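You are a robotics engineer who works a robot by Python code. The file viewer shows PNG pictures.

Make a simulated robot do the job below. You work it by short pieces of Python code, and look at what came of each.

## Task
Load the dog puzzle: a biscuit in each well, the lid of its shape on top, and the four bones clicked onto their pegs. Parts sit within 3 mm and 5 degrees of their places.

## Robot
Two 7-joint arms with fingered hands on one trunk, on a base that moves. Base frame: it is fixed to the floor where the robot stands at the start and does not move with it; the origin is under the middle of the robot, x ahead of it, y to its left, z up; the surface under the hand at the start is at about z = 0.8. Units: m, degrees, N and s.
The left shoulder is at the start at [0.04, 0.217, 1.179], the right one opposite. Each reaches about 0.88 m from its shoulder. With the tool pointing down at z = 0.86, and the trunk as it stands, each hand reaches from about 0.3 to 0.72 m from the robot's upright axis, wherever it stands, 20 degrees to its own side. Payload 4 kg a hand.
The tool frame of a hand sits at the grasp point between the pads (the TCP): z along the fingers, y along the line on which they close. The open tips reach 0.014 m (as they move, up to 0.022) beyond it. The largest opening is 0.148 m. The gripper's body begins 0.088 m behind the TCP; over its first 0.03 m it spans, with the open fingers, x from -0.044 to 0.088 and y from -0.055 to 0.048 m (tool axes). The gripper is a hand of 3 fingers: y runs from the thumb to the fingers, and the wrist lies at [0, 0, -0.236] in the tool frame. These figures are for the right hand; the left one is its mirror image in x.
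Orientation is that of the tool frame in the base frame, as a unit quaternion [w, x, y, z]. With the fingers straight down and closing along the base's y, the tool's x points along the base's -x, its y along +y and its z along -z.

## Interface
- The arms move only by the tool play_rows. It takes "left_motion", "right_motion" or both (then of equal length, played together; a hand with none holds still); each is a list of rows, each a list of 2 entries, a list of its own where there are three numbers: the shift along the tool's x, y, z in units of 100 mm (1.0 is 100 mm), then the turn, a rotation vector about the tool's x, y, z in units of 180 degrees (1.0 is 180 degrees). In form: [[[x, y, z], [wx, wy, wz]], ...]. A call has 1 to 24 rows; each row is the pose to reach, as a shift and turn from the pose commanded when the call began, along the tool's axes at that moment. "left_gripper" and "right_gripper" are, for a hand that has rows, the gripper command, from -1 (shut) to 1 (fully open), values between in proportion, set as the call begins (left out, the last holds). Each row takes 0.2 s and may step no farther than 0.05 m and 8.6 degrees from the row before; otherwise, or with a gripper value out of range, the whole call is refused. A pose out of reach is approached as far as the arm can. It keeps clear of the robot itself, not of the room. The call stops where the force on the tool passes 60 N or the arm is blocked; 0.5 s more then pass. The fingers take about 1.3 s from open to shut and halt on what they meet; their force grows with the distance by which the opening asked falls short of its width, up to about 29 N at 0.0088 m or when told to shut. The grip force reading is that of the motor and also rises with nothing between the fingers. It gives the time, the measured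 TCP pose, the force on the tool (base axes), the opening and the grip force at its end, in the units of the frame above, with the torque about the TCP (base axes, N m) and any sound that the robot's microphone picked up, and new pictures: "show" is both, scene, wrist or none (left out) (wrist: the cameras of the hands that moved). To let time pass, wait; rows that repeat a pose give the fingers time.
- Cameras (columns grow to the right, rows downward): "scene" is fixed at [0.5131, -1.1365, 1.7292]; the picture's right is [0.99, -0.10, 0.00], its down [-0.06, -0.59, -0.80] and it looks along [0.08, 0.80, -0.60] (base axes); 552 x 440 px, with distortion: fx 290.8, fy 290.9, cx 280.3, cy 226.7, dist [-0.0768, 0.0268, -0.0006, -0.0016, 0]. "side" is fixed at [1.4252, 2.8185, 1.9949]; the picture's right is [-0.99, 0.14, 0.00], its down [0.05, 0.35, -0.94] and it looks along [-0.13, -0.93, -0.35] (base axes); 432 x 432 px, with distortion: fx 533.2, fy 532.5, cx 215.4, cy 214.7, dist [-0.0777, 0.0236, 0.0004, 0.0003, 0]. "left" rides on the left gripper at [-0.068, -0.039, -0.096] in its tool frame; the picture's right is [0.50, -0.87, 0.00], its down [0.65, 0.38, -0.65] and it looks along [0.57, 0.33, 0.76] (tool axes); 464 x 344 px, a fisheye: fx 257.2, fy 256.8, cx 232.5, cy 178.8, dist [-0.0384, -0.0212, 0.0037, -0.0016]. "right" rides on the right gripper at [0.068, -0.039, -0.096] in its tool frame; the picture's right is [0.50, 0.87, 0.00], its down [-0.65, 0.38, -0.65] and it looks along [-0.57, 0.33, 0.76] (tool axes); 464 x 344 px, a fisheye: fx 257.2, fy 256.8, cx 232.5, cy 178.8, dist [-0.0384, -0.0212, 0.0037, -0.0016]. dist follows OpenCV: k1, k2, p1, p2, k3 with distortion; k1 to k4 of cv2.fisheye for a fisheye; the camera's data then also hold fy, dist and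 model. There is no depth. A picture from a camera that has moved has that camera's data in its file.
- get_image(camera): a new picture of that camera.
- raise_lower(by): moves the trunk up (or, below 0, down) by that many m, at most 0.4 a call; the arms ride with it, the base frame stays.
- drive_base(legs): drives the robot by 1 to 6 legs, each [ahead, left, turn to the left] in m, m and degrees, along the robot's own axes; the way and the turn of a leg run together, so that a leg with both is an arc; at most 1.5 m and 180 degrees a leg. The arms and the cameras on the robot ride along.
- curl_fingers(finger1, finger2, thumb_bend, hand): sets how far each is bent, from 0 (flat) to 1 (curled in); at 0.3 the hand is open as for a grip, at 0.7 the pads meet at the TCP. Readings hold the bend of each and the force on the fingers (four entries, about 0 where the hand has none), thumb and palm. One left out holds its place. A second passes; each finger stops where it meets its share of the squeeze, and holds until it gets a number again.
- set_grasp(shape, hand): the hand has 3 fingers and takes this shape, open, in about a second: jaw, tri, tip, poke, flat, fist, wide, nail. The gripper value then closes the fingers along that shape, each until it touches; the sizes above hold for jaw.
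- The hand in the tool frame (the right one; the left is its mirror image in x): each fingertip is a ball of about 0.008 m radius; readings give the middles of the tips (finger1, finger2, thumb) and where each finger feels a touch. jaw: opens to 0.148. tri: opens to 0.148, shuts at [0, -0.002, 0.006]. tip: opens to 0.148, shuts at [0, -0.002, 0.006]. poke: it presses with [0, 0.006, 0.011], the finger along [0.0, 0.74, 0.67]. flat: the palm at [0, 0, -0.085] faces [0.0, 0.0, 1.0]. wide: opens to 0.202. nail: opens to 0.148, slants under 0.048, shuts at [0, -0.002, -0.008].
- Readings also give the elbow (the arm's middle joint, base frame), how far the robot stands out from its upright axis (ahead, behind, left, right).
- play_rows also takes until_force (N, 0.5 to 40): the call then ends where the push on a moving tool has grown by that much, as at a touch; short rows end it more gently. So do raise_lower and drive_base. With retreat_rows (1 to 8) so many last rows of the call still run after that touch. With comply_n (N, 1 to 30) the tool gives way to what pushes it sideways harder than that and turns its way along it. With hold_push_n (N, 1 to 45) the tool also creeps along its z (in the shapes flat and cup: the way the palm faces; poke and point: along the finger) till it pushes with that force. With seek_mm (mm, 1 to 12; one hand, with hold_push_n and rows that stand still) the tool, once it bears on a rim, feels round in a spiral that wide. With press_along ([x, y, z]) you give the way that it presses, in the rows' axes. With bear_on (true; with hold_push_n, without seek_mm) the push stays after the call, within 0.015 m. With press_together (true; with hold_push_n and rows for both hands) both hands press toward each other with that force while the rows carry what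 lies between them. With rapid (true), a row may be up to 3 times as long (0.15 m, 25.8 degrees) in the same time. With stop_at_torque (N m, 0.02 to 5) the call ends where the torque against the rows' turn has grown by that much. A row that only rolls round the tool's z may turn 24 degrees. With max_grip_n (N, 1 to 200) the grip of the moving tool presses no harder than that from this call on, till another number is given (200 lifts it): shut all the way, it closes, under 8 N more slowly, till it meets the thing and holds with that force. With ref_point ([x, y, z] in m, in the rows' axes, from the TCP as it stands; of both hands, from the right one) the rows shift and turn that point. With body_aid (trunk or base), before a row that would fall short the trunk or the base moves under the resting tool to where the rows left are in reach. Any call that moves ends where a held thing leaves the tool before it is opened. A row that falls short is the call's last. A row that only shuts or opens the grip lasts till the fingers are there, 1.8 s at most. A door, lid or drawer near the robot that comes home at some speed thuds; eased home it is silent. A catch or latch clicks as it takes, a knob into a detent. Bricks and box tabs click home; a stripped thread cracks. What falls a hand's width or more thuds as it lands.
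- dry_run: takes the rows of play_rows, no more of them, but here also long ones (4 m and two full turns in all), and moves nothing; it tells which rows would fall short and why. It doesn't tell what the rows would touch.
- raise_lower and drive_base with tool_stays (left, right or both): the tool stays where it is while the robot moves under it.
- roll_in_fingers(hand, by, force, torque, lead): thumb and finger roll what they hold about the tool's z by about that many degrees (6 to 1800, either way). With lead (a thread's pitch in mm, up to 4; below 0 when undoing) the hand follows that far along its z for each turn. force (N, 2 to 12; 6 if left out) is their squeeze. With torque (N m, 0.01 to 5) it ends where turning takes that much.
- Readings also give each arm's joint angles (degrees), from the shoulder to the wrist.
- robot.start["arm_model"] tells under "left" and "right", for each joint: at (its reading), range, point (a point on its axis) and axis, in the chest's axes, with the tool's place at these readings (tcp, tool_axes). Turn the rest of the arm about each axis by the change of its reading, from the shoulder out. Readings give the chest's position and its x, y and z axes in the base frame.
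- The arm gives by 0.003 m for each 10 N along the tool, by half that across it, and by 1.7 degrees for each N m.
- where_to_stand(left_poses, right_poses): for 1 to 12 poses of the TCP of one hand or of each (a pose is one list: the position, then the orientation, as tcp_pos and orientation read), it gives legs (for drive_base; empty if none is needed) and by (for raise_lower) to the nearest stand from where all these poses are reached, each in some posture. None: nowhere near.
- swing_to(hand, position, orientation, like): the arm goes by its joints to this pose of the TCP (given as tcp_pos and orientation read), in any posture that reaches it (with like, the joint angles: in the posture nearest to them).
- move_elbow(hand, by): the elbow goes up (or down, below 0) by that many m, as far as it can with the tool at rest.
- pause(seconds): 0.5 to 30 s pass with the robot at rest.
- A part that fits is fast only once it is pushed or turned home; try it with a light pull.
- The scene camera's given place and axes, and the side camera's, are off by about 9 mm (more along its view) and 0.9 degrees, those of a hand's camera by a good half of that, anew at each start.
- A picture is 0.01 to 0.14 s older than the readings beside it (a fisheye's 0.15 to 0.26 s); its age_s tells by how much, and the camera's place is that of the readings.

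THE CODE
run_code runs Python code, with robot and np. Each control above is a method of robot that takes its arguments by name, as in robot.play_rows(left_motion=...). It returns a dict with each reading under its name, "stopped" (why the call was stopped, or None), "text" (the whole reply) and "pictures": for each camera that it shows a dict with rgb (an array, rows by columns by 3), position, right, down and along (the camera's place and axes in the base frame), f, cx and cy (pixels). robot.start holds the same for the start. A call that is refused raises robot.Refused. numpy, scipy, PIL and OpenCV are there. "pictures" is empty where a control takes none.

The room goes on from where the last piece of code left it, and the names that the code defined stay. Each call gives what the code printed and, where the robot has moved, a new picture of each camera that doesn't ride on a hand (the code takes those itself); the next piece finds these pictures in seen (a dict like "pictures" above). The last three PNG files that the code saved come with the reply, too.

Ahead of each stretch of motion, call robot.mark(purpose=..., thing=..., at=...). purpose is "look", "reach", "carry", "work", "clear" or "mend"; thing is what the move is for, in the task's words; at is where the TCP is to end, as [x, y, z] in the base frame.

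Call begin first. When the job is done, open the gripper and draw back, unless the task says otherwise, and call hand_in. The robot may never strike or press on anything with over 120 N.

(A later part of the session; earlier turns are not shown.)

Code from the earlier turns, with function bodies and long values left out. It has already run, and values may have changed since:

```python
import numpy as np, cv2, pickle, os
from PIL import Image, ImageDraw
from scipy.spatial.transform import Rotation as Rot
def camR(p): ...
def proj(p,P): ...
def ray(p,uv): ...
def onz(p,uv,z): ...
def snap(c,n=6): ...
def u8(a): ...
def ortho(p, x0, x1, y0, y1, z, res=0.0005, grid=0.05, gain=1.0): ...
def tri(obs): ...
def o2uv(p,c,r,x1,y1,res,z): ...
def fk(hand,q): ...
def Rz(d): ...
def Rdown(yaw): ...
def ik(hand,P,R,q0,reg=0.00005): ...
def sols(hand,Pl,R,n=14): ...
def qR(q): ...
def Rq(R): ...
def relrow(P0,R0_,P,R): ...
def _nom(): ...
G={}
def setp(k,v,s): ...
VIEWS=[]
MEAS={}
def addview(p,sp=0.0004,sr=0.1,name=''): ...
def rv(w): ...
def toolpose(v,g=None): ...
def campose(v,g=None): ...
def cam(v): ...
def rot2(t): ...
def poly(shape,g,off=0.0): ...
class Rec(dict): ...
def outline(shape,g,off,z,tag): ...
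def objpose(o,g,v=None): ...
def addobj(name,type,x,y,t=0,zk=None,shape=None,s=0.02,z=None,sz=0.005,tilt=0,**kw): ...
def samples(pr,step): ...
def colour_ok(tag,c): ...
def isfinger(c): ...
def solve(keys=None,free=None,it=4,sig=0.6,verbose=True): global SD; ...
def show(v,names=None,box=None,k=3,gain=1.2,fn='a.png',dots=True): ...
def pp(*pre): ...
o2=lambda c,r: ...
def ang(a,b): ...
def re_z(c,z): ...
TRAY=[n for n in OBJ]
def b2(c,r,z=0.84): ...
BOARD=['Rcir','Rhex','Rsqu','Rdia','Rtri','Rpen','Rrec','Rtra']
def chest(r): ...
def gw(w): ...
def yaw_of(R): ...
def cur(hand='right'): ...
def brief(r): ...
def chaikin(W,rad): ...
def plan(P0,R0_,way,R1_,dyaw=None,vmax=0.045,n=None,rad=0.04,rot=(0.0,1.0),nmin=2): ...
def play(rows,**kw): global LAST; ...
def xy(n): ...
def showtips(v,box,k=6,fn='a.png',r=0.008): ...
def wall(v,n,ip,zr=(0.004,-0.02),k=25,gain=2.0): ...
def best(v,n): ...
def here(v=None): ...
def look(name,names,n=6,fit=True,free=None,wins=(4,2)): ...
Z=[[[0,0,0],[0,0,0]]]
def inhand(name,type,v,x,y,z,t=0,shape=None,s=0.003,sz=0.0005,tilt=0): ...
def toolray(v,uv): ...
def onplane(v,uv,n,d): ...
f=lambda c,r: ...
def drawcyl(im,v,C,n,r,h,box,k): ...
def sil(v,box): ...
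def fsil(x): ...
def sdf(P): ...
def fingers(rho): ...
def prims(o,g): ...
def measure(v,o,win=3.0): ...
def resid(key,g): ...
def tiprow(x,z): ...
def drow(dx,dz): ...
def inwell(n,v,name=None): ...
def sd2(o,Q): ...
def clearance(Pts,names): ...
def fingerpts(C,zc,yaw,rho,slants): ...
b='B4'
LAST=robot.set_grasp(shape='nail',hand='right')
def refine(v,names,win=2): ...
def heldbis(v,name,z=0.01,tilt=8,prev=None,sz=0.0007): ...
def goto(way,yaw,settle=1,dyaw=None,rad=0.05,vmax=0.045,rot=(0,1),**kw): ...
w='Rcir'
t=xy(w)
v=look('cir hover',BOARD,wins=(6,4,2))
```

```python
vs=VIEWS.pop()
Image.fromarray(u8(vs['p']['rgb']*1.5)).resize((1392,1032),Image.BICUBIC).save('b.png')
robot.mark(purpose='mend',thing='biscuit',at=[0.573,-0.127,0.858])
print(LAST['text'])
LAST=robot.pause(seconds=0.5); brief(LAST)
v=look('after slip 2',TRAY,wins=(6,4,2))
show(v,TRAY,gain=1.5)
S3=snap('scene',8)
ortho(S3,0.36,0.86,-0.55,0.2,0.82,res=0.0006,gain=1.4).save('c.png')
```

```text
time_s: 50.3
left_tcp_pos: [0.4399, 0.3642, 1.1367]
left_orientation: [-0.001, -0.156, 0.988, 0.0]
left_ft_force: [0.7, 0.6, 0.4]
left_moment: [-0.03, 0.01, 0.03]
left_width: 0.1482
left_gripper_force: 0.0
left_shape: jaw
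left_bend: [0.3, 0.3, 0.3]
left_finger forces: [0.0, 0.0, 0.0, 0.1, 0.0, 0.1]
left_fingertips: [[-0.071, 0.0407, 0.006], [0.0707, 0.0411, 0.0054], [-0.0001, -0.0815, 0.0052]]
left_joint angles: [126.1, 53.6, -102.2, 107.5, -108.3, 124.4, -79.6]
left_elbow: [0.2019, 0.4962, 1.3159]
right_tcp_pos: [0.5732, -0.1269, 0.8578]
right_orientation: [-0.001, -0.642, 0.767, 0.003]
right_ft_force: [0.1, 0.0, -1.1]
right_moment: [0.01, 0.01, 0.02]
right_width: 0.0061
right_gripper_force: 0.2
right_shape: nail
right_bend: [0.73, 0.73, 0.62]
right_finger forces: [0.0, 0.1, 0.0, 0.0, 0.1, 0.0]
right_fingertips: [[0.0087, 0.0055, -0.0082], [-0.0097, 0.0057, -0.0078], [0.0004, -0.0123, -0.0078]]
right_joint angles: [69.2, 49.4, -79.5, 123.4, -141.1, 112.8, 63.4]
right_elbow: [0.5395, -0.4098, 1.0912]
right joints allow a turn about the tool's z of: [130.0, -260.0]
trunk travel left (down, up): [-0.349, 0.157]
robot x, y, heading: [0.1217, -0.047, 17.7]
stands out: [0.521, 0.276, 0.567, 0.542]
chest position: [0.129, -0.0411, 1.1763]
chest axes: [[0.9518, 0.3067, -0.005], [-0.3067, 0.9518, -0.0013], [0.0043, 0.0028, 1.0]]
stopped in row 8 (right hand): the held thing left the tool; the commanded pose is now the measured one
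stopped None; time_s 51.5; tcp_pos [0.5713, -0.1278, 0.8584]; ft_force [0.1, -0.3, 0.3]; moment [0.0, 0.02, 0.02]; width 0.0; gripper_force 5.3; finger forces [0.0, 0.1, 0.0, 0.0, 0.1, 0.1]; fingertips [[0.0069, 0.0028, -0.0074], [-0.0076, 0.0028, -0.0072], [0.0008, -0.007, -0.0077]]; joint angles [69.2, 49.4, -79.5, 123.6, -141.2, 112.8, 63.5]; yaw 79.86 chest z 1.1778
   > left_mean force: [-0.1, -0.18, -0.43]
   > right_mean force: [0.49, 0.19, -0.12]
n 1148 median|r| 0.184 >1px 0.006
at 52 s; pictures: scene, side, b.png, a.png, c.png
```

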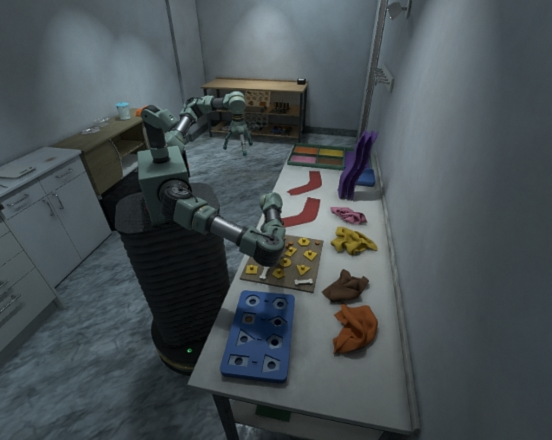

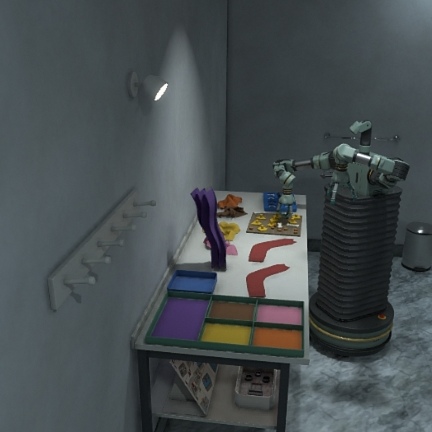

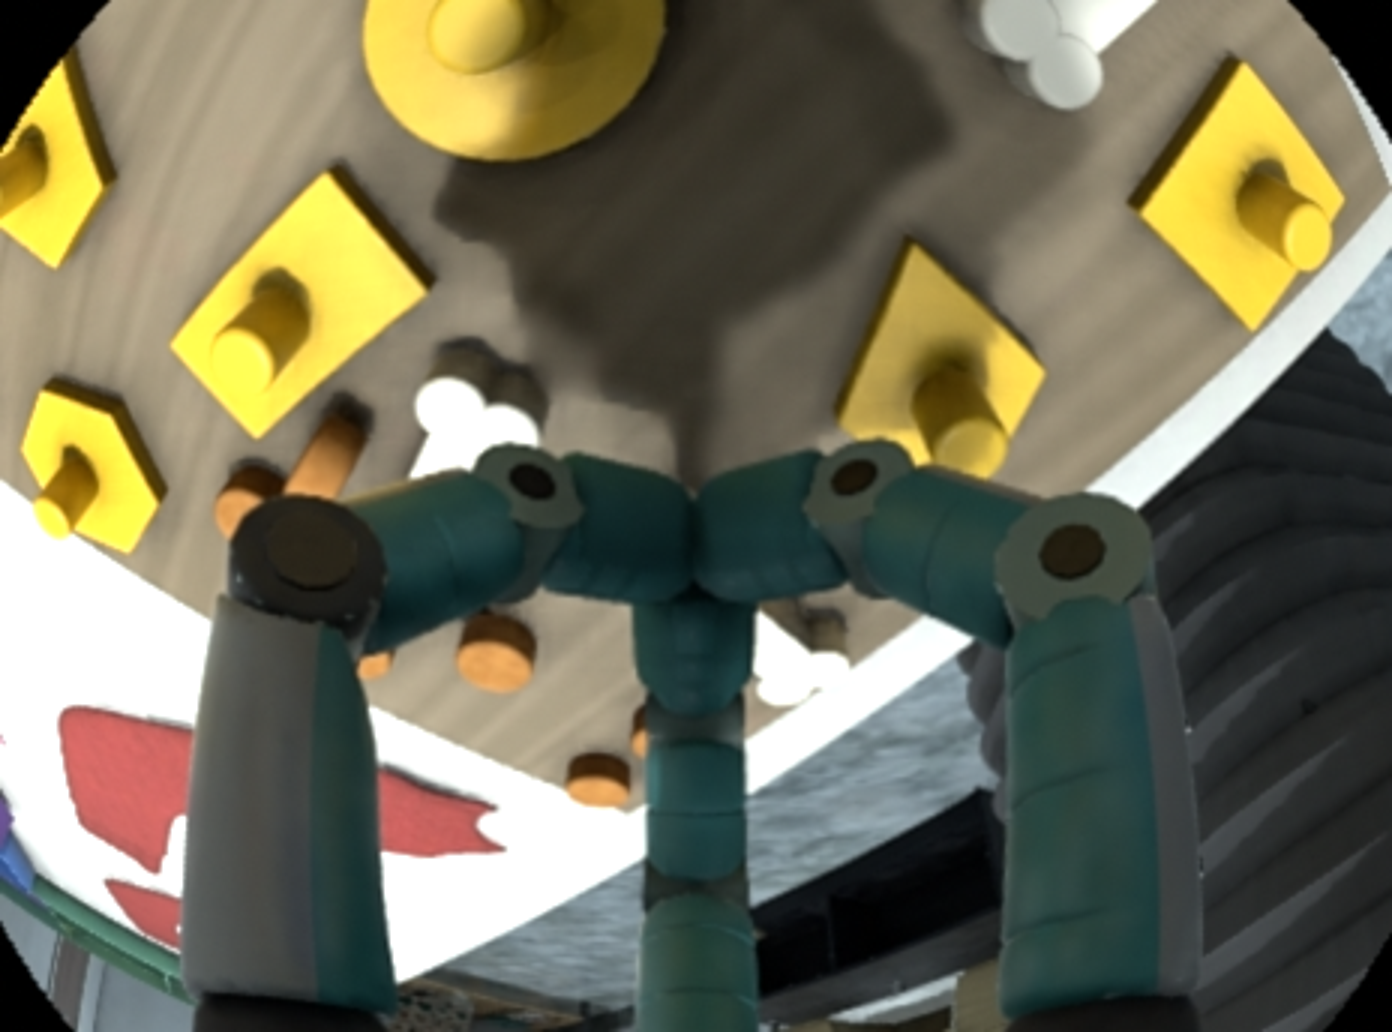

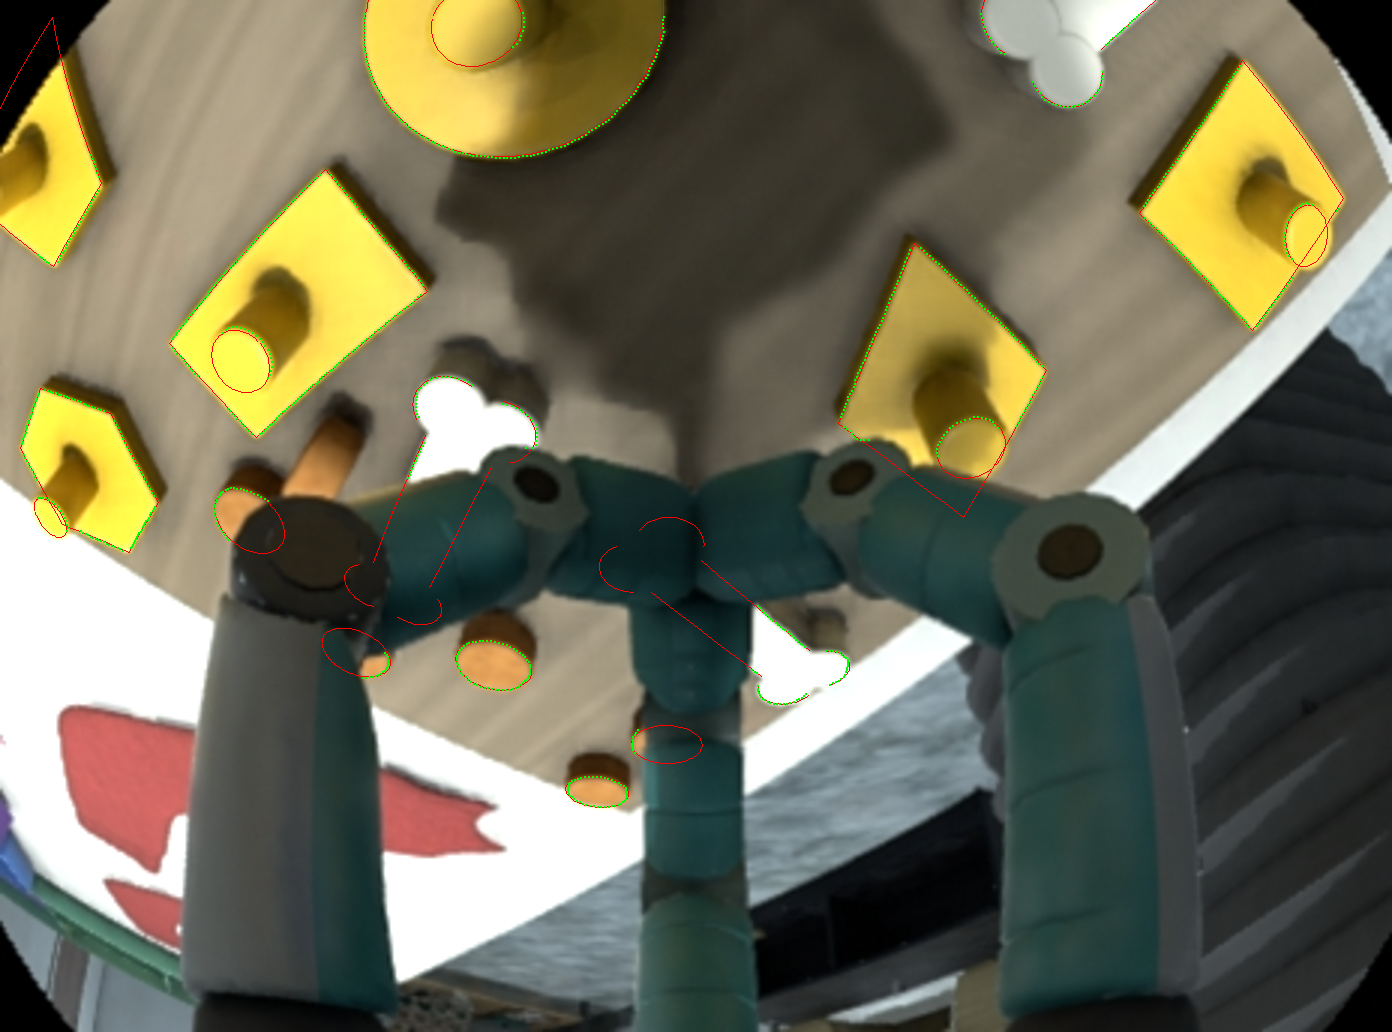

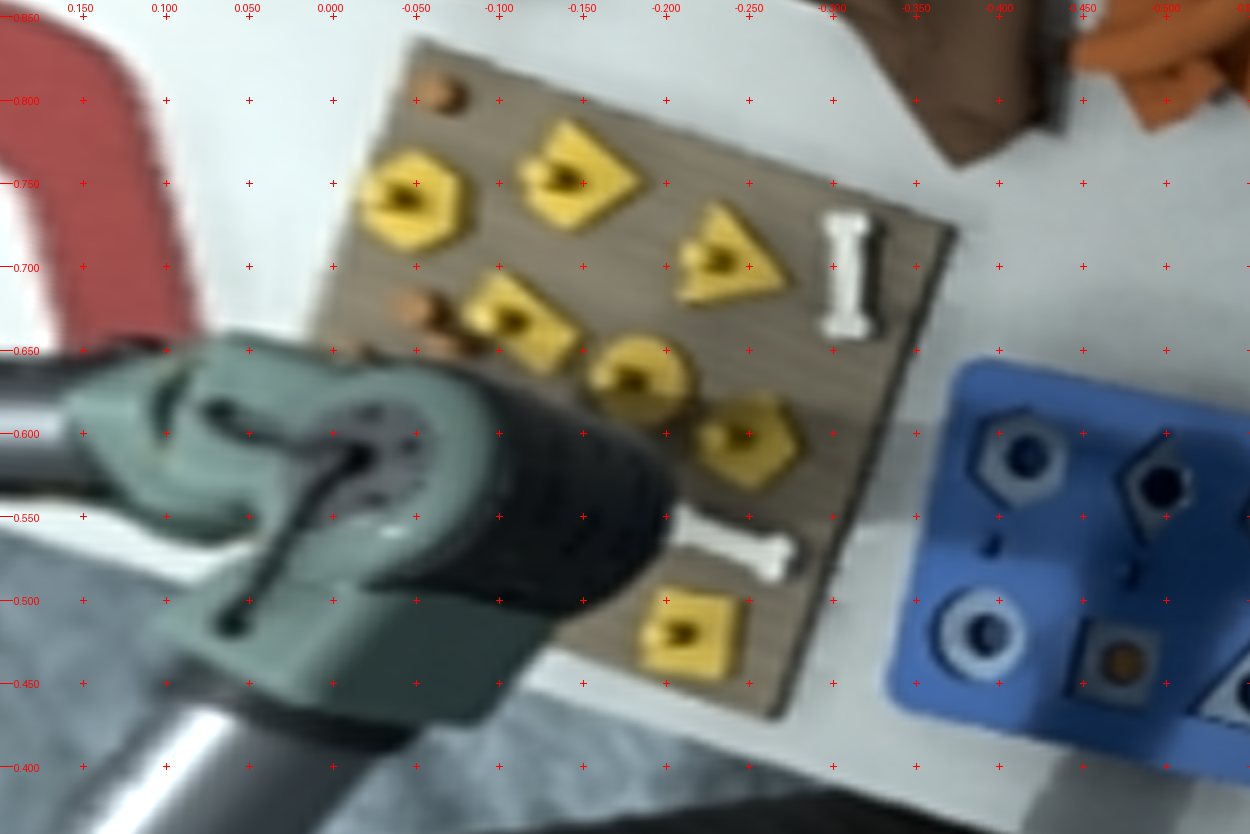

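```python
vn=v
vv=VIEWS[[x['name'] for x in VIEWS].index('B4 hover')]
n1=np.array([0.5,-0.866,0]); e1=np.array([0.866,0.5,0]); n2=np.array([1.,0,0]); e2=np.array([0,-1.,0])
for uv,n,e,d in [((963,441),n1,e1,0.009),((1184,535),n1,e1,0.010),((426,437),n2,e2,0.009),((215,540),n2,e2,0.010)]:
    X=onplane(vv,f(*uv),n,d); print(round(X@e*1000,1),round(X[2]*1000,1))
ZT=G['z_lid']-0.006
c=onz(cam(vn),np.array(f(322,462)),ZT+0.013); print(c)
box=(70,110,160,200); ims=[]
for dx,dy,ad in [(0,0,-5),(0,0,-15),(0,0.003,-10)]:
    im=show(vn,[],box,6,gain=1.8,fn=None); n=np.array([np.cos(np.radians(ad)),np.sin(np.radians(ad)),0])
    drawcyl(im,vn,np.r_[c[0]+dx,c[1]+dy,ZT+0.011]-0.005*n,n,0.0108,0.01,box,6); ims.append(np.array(im))
Image.fromarray(np.hstack(ims)).save('a.png')
addobj('S4','bis',c[0],c[1],0,None,z=ZT+0.021)
def fingerpts(C,zc,yaw,rho,slants=(62,62,62)):
    out=[]
    for a,sl in zip((150,30,270),slants):
        e=np.array([np.cos(np.radians(a+yaw)),np.sin(np.radians(a+yaw)),0]); tip=np.r_[C,zc]+e*rho
        d=e*np.sin(np.radians(sl))+[0,0,np.cos(np.radians(sl))]; J=tip+0.022*d
        out+=[tip+np.linspace(0.002,0.022,8)[:,None]*d,J+np.linspace(0,1,6)[:,None]*(e*0.016+[0,0,0.029])]
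    return np.concatenate(out)
for b_ in [n for n in TRAY if n[0]=='B']:
    ys=np.arange(20,140,3); cl=[clearance(fingerpts(xy(b_),ZT+0.007,y,0.022),[n for n in TRAY+['S4'] if n!=b_]) for y in ys]
    print(b_,xy(b_).round(3),round(max(cl)*1000,1),ys[int(np.argmax(cl))],[int(y) for y,c_ in zip(ys,cl) if c_>0.001])
```

```text
43.1 -16.7
60.0 -45.6
44.4 -16.1
59.9 -45.5
[ 0.64712242 -0.0934088   0.82439509]
B1 [ 0.669 -0.065] -4.9 56 []
B2 [ 0.638 -0.024] -2.1 20 []
B3 [ 0.597 -0.035] -1.4 134 []
B5 [ 0.541 -0.015] 1.1 125 [125]
B6 [0.554 0.022] 11.0 44 [20, 23, 26, 29, 32, 35, 38, 41, 44, 47, 50, 53, 56, 59, 62, 65, 137]
B7 [ 0.798 -0.074] 19.1 74 [35, 38, 41, 44, 47, 50, 53, 56, 59, 62, 65, 68, 71, 74, 77, 80, 83, 86, 89, 92, 95, 98, 101, 104, 107, 110, 113]
at 52 s; pictures: a.png
```

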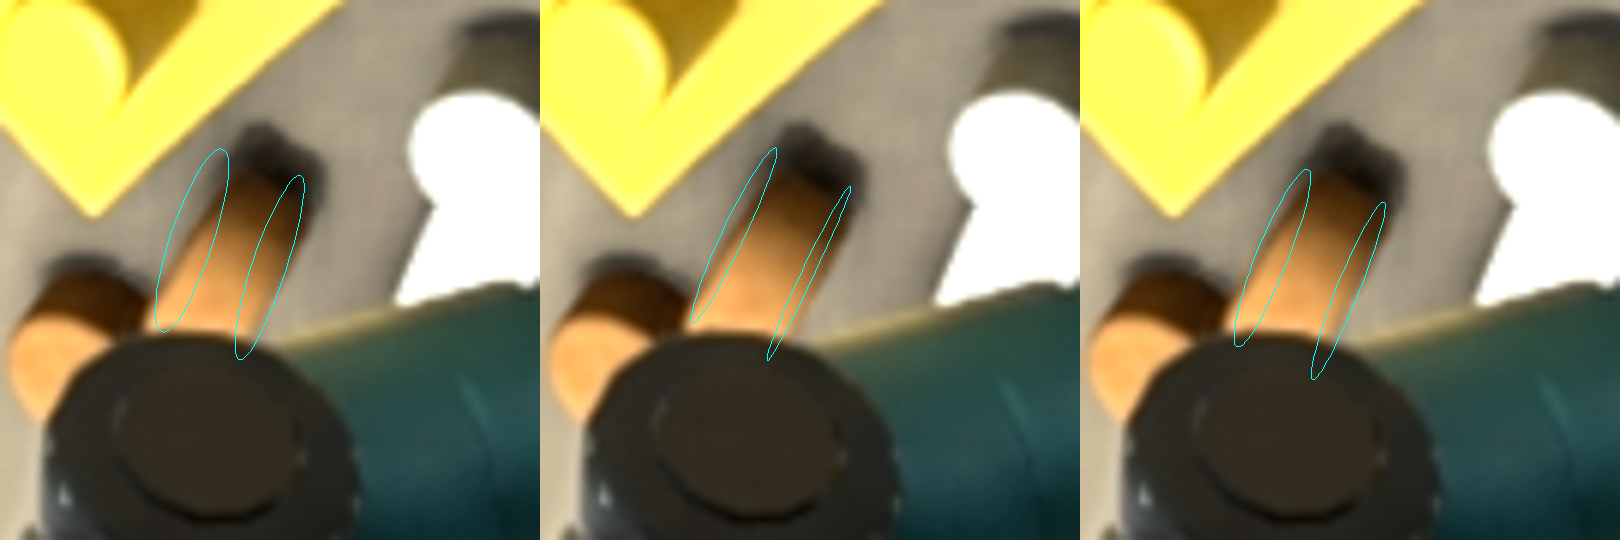

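```python
G['S4.x'],G['S4.y']=0.648,-0.090
b='B7'; t=xy(b)
robot.mark(purpose='reach',thing='biscuit',at=[float(t[0]),float(t[1]),0.810])
r=goto([[t[0]-0.03,t[1]-0.005,0.858],[t[0],t[1],0.838]],78,right_gripper=gw(0.030),max_grip_n=200)
v=look('B7 hover',TRAY,wins=(6,4,2)); refine(v,TRAY); print(here()[0],xy(b))
show(v,TRAY,gain=1.4)
```

```text
stopped None; time_s 53.7; tcp_pos [0.7976, -0.0732, 0.8382]; ft_force [0.4, 0.2, -1.7]; moment [0.01, -0.04, -0.03]; width 0.0288; gripper_force 0.1; finger forces [0.0, 0.0, 0.0, 0.0, 0.0, 0.0]; fingertips [[0.0199, 0.0117, -0.0081], [-0.0196, 0.0109, -0.0086], [0.0004, -0.0232, -0.008]]; joint angles [77.2, 25.5, -82.2, 56.0, -132.9, 102.7, 27.9]; yaw 78.23 chest z 1.1773
   > right joints allow a turn about the tool's z of: [160.0, -200.0]
n 691 median|r| 0.301 >1px 0.075
n 24900 median|r| 0.117 >1px 0.013
[ 0.79868633 -0.07234313  0.83899225] [ 0.7994156  -0.07099507]
at 54 s; pictures: scene, side, a.png
```

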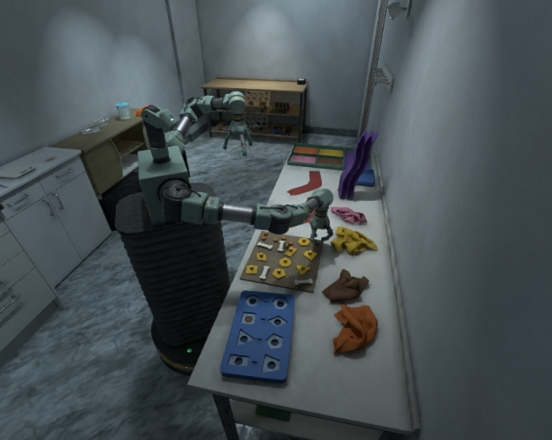

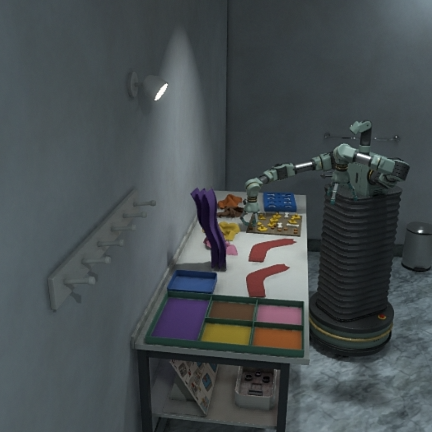

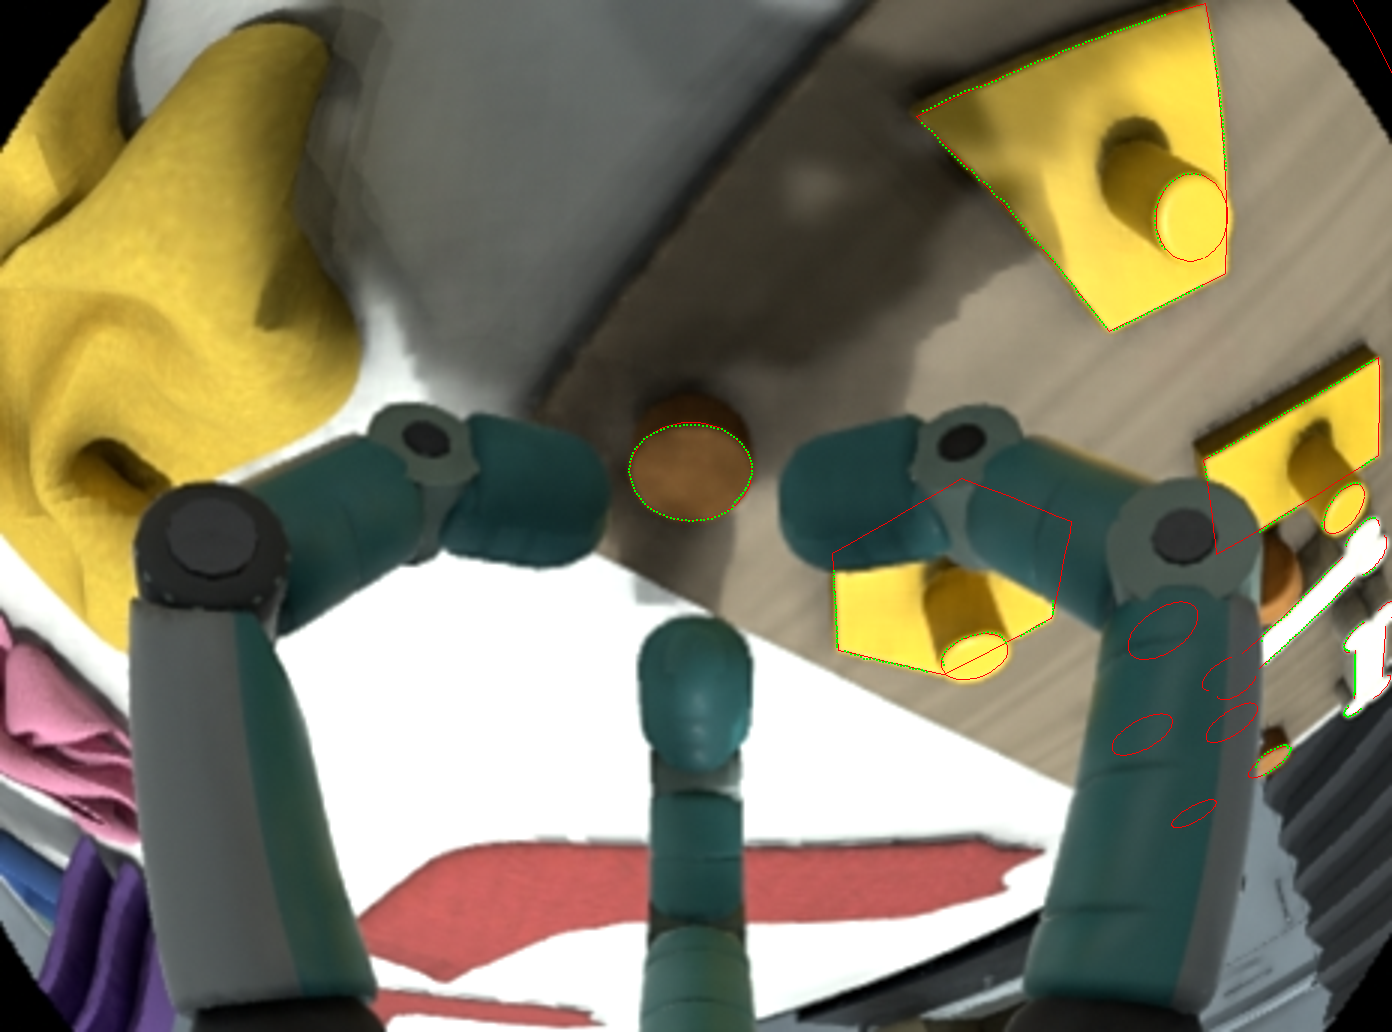

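```python
def descend(t,yaw,zend,force=3,fine=0.008):
    P0,Rr=here(); zs=[]; z=P0[2]
    while z>zend+fine+0.001: z=max(z-0.005,zend+fine); zs.append(z)
    while z>zend+1e-4: z=max(z-0.002,zend); zs.append(z)
    R1_=Rdown(yaw) if np.isscalar(yaw) else yaw
    w=Rot.from_matrix(Rr.T@R1_).as_rotvec()
    rows=[relrow(P0,Rr,np.r_[P0[:2]+(t-P0[:2])*min(1,(i+1)/2.5),z],Rr@rv(w*min(1,(i+1)/2.5))) for i,z in enumerate(zs)]
    return play(rows,until_force=force)
r=descend(xy(b),78,0.806)
r=play(Z*3,right_gripper=gw(0.0208),hold_push_n=3)
TRAY.remove(b)
v=look('B7 grip',TRAY,wins=(6,4,2)); print(here()[0]); vq=v
heldbis(v,'H7a',z=G['z_bis']-here()[0][2],sz=0.0003,tilt=3); MEAS.pop((v['id'],'H7a'))
show(v,['H7a'],(160,130,310,260),8,gain=2.2)
```

```text
stopped stopped in row 9 (right hand): the force on the tool changed by as much as was asked; the commanded pose now lies on the row's line, as far along as the tool got; time_s 56.2; tcp_pos [0.7999, -0.0693, 0.8096]; ft_force [-0.8, -0.6, 1.5]; moment [-0.01, -0.01, -0.04]; width 0.0295; gripper_force 0.1; finger forces [1.0, 0.8, 0.1, 0.1, 0.4, 0.0]; fingertips [[0.0199, 0.0117, -0.0081], [-0.0195, 0.0108, -0.0086], [0.0004, -0.0232, -0.008]]; joint angles [74.6, 23.7, -81.9, 52.1, -132.8, 99.2, 27.5]; yaw 77.98 chest z 1.1773
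   > right_touch: [[0.016, 0.0083, 0.0001], [-0.0162, 0.0097, 0.0], [0.0004, -0.0231, 0.0]]
   > right joints allow a turn about the tool's z of: [150.0, -200.0]
   > stopped in row 9 (right hand): the force on the tool changed by as much as was asked; the commanded pose now lies on the row's line, as far along as the tool got
stopped None; time_s 58.4; tcp_pos [0.8003, -0.0698, 0.8082]; ft_force [-0.6, 0.5, 2.7]; moment [-0.02, 0.0, 0.0]; width 0.0235; gripper_force 9.3; finger forces [4.0, 3.4, 0.0, 0.0, 3.8, 0.1]; fingertips [[0.015, 0.0088, -0.0113], [-0.0141, 0.0082, -0.0106], [-0.0004, -0.018, -0.0097]]; joint angles [74.4, 23.6, -81.8, 51.9, -132.8, 98.9, 27.6]; yaw 77.98 chest z 1.1773
   > left_mean force: [0.17, -0.31, 0.18]
   > right_mean force: [-0.58, -0.82, 4.02]
   > right_touch: [[0.0098, 0.0051, -0.0112], [-0.0082, 0.0059, -0.0114], [0.0003, -0.0124, -0.0087]]
   > right joints allow a turn about the tool's z of: [150.0, -200.0]
n 613 median|r| 0.157 >1px 0.033
[ 0.80065159 -0.06994844  0.8076694 ]
H7a.x=0.00(0.28)  H7a.y=-0.94(0.19)  H7a.t=0.00(0.06)  H7a.z=13.56(0.28)  H7a.rx=0.06(1.48)  H7a.ry=0.60(0.73)
at 58 s; pictures: scene, side, a.png
```

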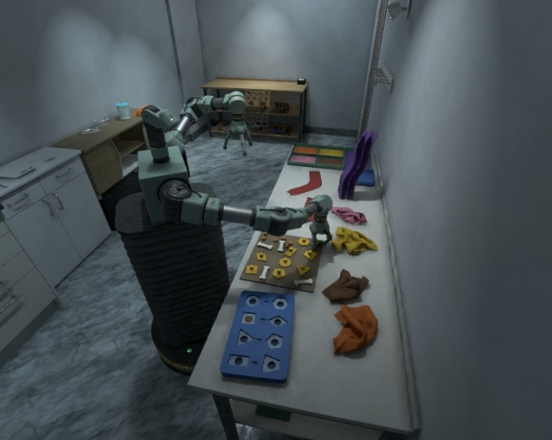

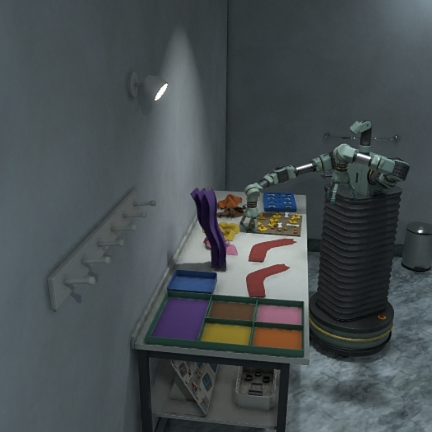

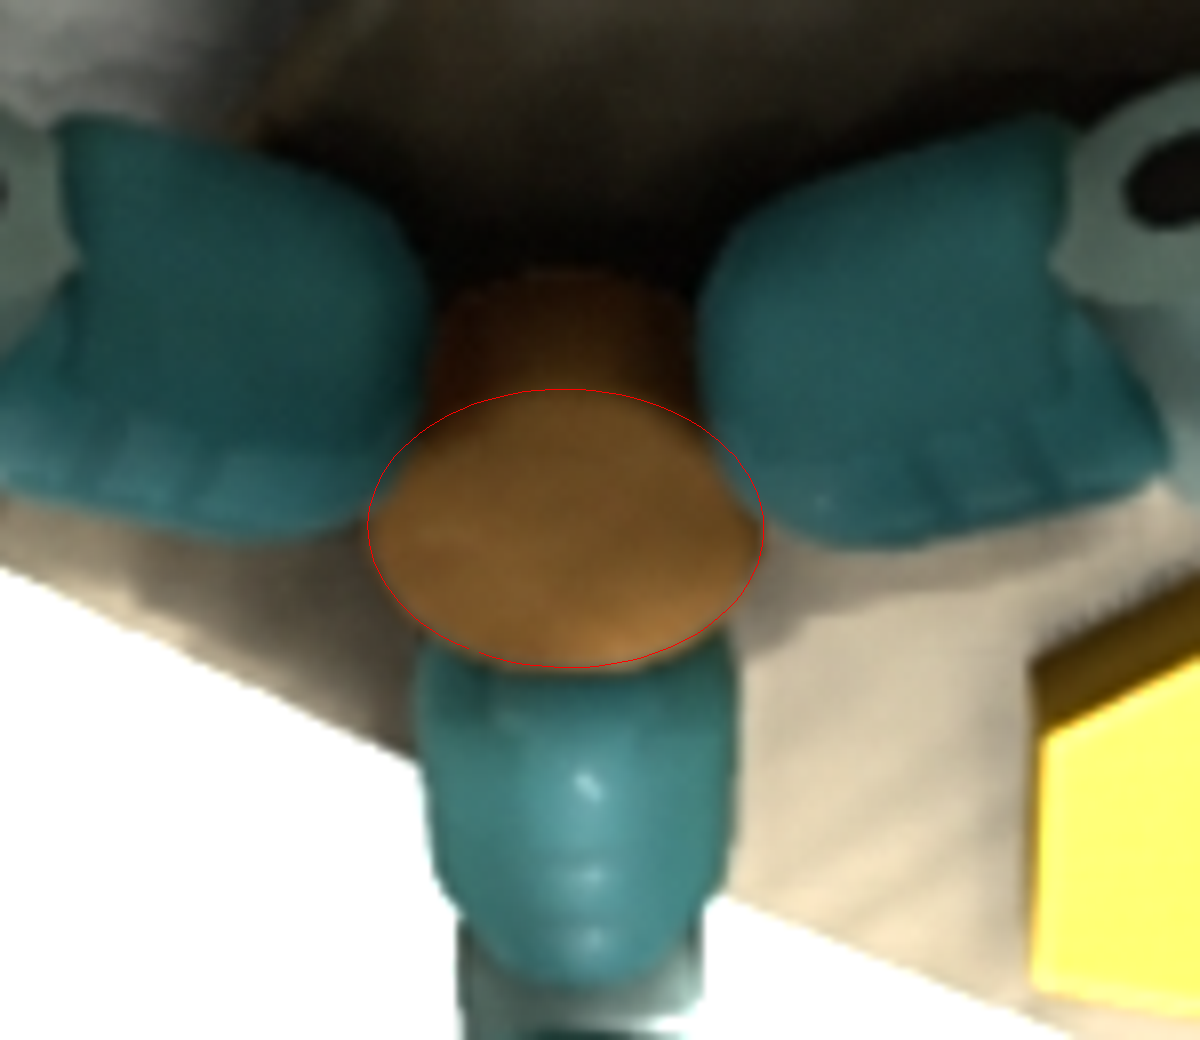

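```python
robot.mark(purpose='look',thing='biscuit',at=[0.80,-0.07,0.815])
r=play([[[0,0,-z],[0,0,0]] for z in (0.03,0.06,0.07)])
seq=[vq['p']['rgb'],snap('right',6)['rgb']]
for i in range(2):
    LAST=robot.pause(seconds=1.5); brief(LAST); seq.append(snap('right',6)['rgb'])
    if LAST['right_width']<0.017: break
def strip(seq,box=(190,150,275,235),k=5,gain=2.2,fn='a.png'):
    ims=[]
    for s_ in seq:
        im=Image.fromarray(u8(s_*gain)).crop(box).resize(((box[2]-box[0])*k,(box[3]-box[1])*k),Image.BICUBIC); d=ImageDraw.Draw(im)
        for y in (164,179,214): d.line([(0,(y-box[1])*k),(im.size[0],(y-box[1])*k)],fill=(255,0,0))
        for x in (206.5,255.5): d.line([((x-box[0])*k,0),((x-box[0])*k,im.size[1])],fill=(255,0,0))
        ims.append(np.array(im))
    Image.fromarray(np.hstack(ims)).save(fn)
strip(seq)
```

```text
stopped None; time_s 59.6; tcp_pos [0.8007, -0.0697, 0.8139]; ft_force [0.4, 1.1, -0.4]; moment [-0.01, -0.02, -0.02]; width 0.0226; gripper_force 6.8; finger forces [2.7, 2.7, 0.1, 0.0, 2.6, 0.0]; fingertips [[0.0153, 0.0093, -0.0097], [-0.0136, 0.0078, -0.0098], [-0.0004, -0.018, -0.0097]]; joint angles [74.9, 24.0, -82.0, 52.8, -132.7, 99.6, 27.8]; yaw 77.98 chest z 1.1773
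   > right_touch: [[0.01, 0.0046, -0.0103], [-0.0089, 0.0054, -0.01], [-0.0001, -0.0114, -0.0095]]
   > right joints allow a turn about the tool's z of: [150.0, -200.0]
stopped None; time_s 61.1; tcp_pos [0.8008, -0.07, 0.814]; ft_force [-0.3, 0.4, -0.2]; moment [-0.04, -0.02, 0.01]; width 0.0226; gripper_force 2.3; finger forces [0.7, 0.4, 0.0, 0.0, 1.0, 0.1]; fingertips [[0.0151, 0.0086, -0.0087], [-0.0162, 0.0087, -0.0093], [0.0006, -0.0188, -0.0102]]; joint angles [74.9, 24.0, -82.0, 52.9, -132.7, 99.6, 27.8]; yaw 77.98 chest z 1.1773
   > left_mean force: [0.26, 0.08, 0.05]
   > right_mean force: [0.2, -0.02, -0.13]
   > right_touch: [[0.0108, 0.0051, -0.0086], [-0.0092, 0.0057, -0.009], [0.0005, -0.0121, -0.0085]]
stopped None; time_s 62.6; tcp_pos [0.8008, -0.0699, 0.814]; ft_force [0.1, -0.4, -0.4]; moment [0.03, 0.01, 0.01]; width 0.0207; gripper_force 0.9; finger forces [1.1, 0.3, 0.0, 0.1, 1.3, 0.0]; fingertips [[0.0153, 0.0093, -0.0088], [-0.0164, 0.0087, -0.0082], [-0.0004, -0.0184, -0.0077]]; joint angles [74.9, 24.0, -82.0, 52.9, -132.7, 99.6, 27.8]; yaw 77.98 chest z 1.1773
   > left_mean force: [-0.06, 0.16, 0.12]
   > right_mean force: [-0.12, -0.04, -0.16]
   > right_touch: [[0.0105, 0.0046, -0.0094], [-0.0091, 0.0052, -0.0084], [-0.0002, -0.0119, -0.008]]
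at 63 s; pictures: scene, side, a.png
```

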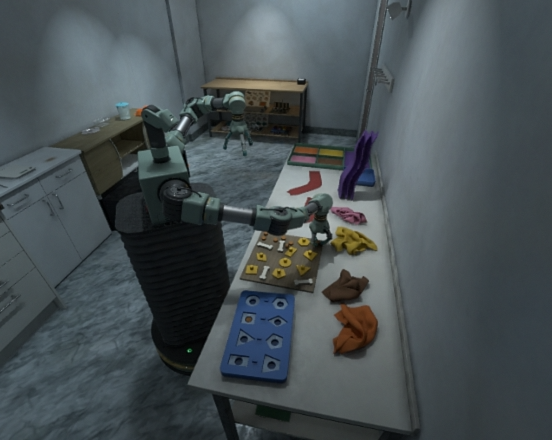

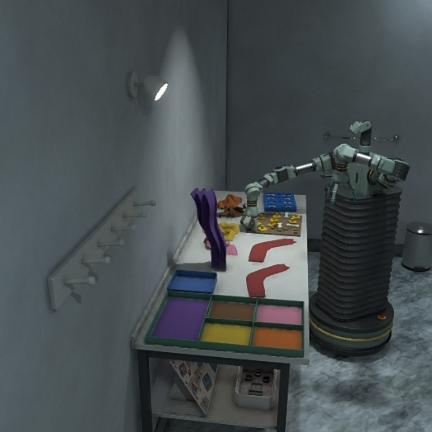

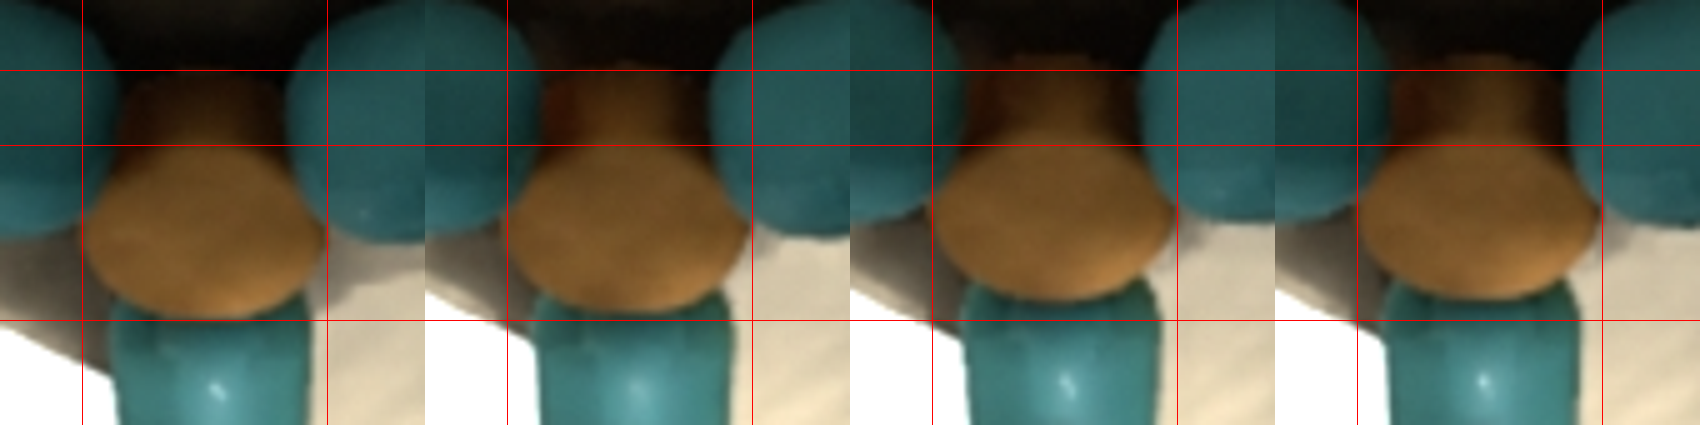

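```python
_solve=solve
def solve(keys=None,**kw):
    if keys is not None and not [k for k in keys if k in MEAS]: print('nothing to fit'); return
    return _solve(keys,**kw)
v=look('B7 held',TRAY,wins=(4,2))
w='Rhex'; t=xy(w); P0,Rr=here()
robot.mark(purpose='carry',thing='biscuit',at=[float(t[0]),float(t[1]),0.824])
r=goto([[P0[0],P0[1],0.852],[0.715,-0.21,0.852]],78,settle=0,vmax=0.035,rad=0.025)
v=look('B7 mid',TRAY,wins=(6,4,2))
strip([seq[-1],v['p']['rgb']])
```

```text
n 618 median|r| 0.15 >1px 0.028
stopped None; time_s 65.7; tcp_pos [0.7144, -0.209, 0.853]; ft_force [-0.9, 0.0, 1.0]; moment [-0.01, 0.01, 0.0]; width 0.0214; gripper_force 2.8; finger forces [1.7, 1.2, 0.1, 0.1, 1.8, 0.0]; fingertips [[0.0153, 0.0093, -0.0088], [-0.015, 0.0093, -0.0094], [0.0001, -0.018, -0.0093]]; joint angles [74.0, 53.2, -81.6, 93.2, -132.3, 103.7, 36.9]; yaw 77.98 chest z 1.1774
   > right_touch: [[0.0091, 0.0046, -0.0092], [-0.0099, 0.0045, -0.0088], [-0.0001, -0.0115, -0.0091]]
   > right joints allow a turn about the tool's z of: [150.0, -220.0]
n 1260 median|r| 0.131 >1px 0.016
at 66 s; pictures: scene, side, a.png
```

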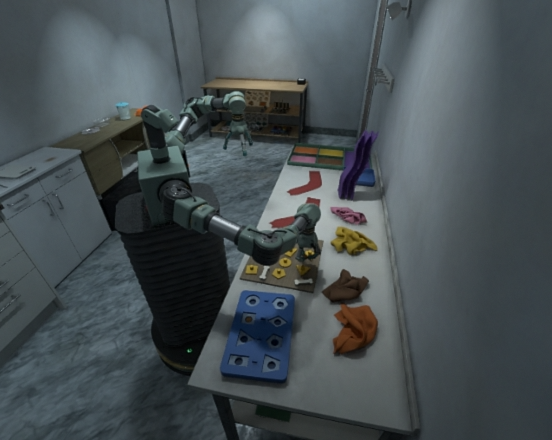

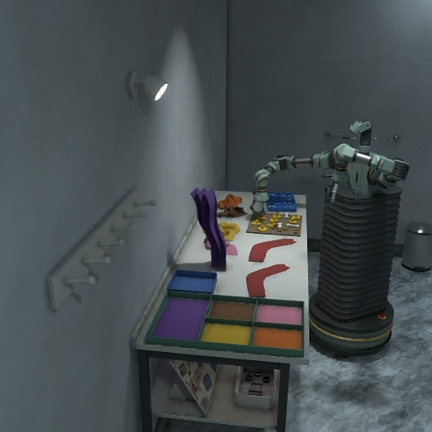

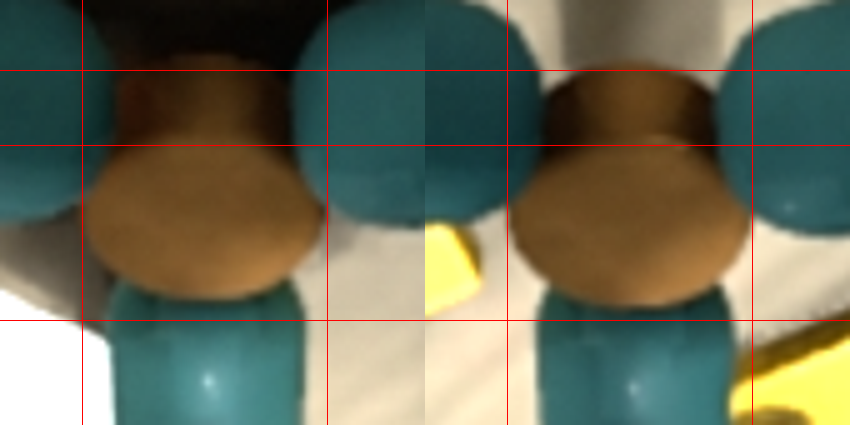

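```python
r=goto([[t[0]+0.015,t[1]+0.025,0.852],[t[0],t[1],0.836]],78,settle=1,vmax=0.04,rad=0.03)
v=look('hex hover',BOARD,wins=(6,4,2)); print(here()[0],t)
show(v,BOARD,gain=1.6)
```

```text
stopped None; time_s 67.9; tcp_pos [0.5849, -0.4252, 0.8345]; ft_force [0.3, 1.3, -0.2]; moment [0.01, -0.02, 0.0]; width 0.0211; gripper_force 0.5; finger forces [0.6, 0.5, 0.0, 0.0, 0.8, 0.0]; fingertips [[0.0159, 0.0091, -0.0095], [-0.0158, 0.0089, -0.0081], [-0.0003, -0.0187, -0.0075]]; joint angles [60.5, 90.0, -81.3, 112.5, -122.2, 84.0, 29.7]; yaw 77.66 chest z 1.1784
   > right_touch: [[0.0105, 0.0047, -0.009], [-0.0094, 0.0054, -0.0079], [-0.0002, -0.0121, -0.0082]]
   > right joints allow a turn about the tool's z of: [140.0, -200.0]
n 706 median|r| 0.192 >1px 0.004
[ 0.58390379 -0.42458207  0.83510104] [ 0.58528268 -0.42511057]
at 68 s; pictures: scene, side, a.png
```

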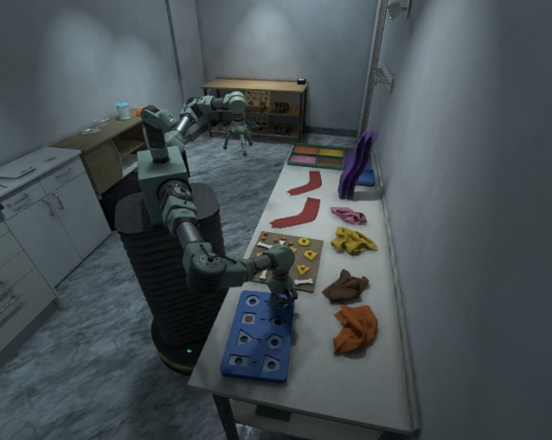

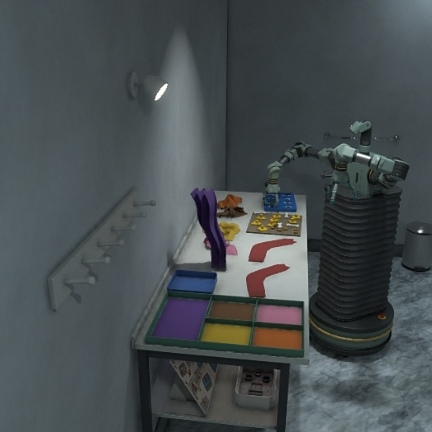

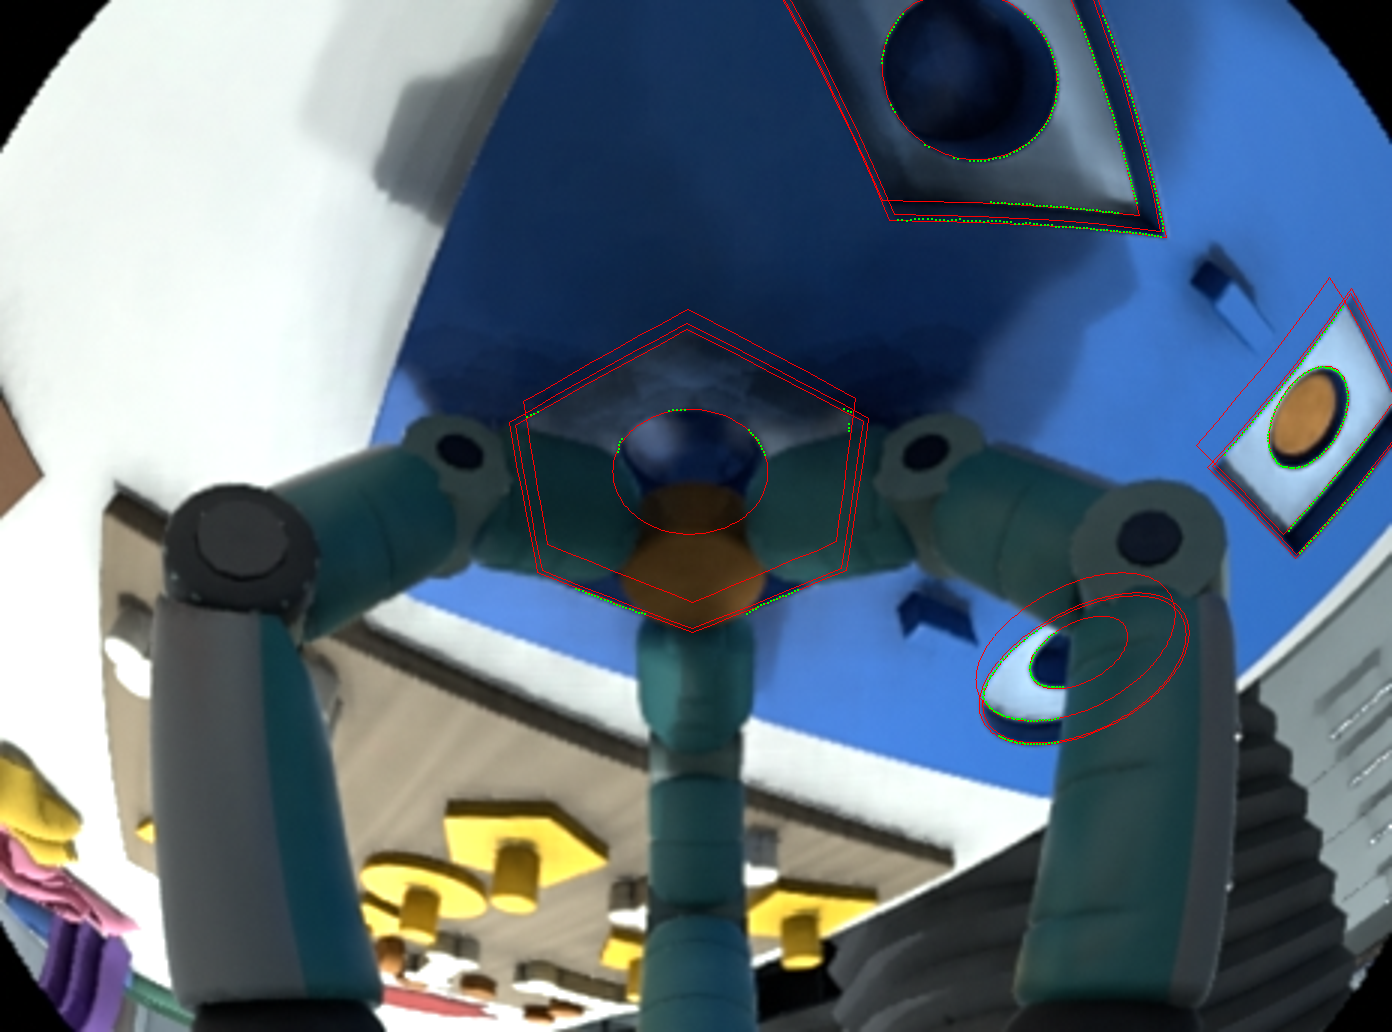

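```python
HB=np.array([0.0002,-0.0009])
def placebis(w,yaw,z):
    P0,Rr=here(); t=xy(w)-rot2(np.radians(yaw))@HB
    rows=[relrow(P0,Rr,np.r_[P0[:2]+(t-P0[:2])*u,P0[2]+(z-P0[2])*s],Rdown(yaw)) for u,s in [(0.6,0.35),(1,0.75),(1,0.95),(1,1),(1,1)]]
    r=play(rows)
    v=look(w+' low',BOARD,wins=(4,2)); P0,Rr=here(); e=(P0[:2]-t)*1000; print('error mm',e.round(1),'z',P0[2].round(4))
    return r,e
r,e=placebis(w,78,0.8255)
if r['stopped'] is None and np.linalg.norm(e)<1.3:
    robot.mark(purpose='clear',thing='biscuit',at=[float(t[0]),float(t[1]),0.8255])
    r=play(Z,right_gripper=gw(0.029))
    v=look('hex released',BOARD,wins=(4,2))
show(VIEWS[-1],[w],(140,100,320,250),7,gain=2.4,dots=False)
```

```text
stopped None; time_s 69.1; tcp_pos [0.584, -0.426, 0.8254]; ft_force [0.0, -0.1, 0.9]; moment [-0.03, -0.02, -0.02]; width 0.0207; gripper_force 0.9; finger forces [0.7, 0.7, 0.0, 0.0, 0.8, 0.1]; fingertips [[0.0152, 0.0092, -0.0082], [-0.015, 0.0089, -0.0077], [-0.0006, -0.0187, -0.0089]]; joint angles [59.5, 89.7, -82.1, 112.0, -122.4, 81.6, 30.4]; yaw 78.14 chest z 1.1784
   > right_touch: [[0.0102, 0.0049, -0.0075], [-0.0083, 0.0043, -0.0086], [0.0001, -0.011, -0.0088]]
   > right joints allow a turn about the tool's z of: [140.0, -200.0]
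n 731 median|r| 0.19 >1px 0.003
error mm [-0.6 -0.9] z 0.8259
stopped None; time_s 70.2; tcp_pos [0.5841, -0.4258, 0.8256]; ft_force [0.4, -0.7, 1.3]; moment [0.02, -0.03, -0.03]; width 0.0287; gripper_force 0.0; finger forces [0.5, 0.0, 0.1, 0.1, 0.1, 0.1]; fingertips [[0.0193, 0.0108, -0.0089], [-0.0193, 0.0113, -0.0075], [-0.0001, -0.0226, -0.0082]]; joint angles [59.5, 89.7, -82.0, 112.1, -122.4, 81.6, 30.4]; yaw 78.23 chest z 1.1784
   > left_mean force: [-0.11, 0.08, 0.01]
   > right_mean force: [0.1, -0.23, 0.08]
   > right_touch: [[0.0263, 0.0169, -0.0031], -, -]
   > right joints allow a turn about the tool's z of: [140.0, -200.0]
n 822 median|r| 0.163 >1px 0.001
at 70 s; pictures: scene, side, a.png
```

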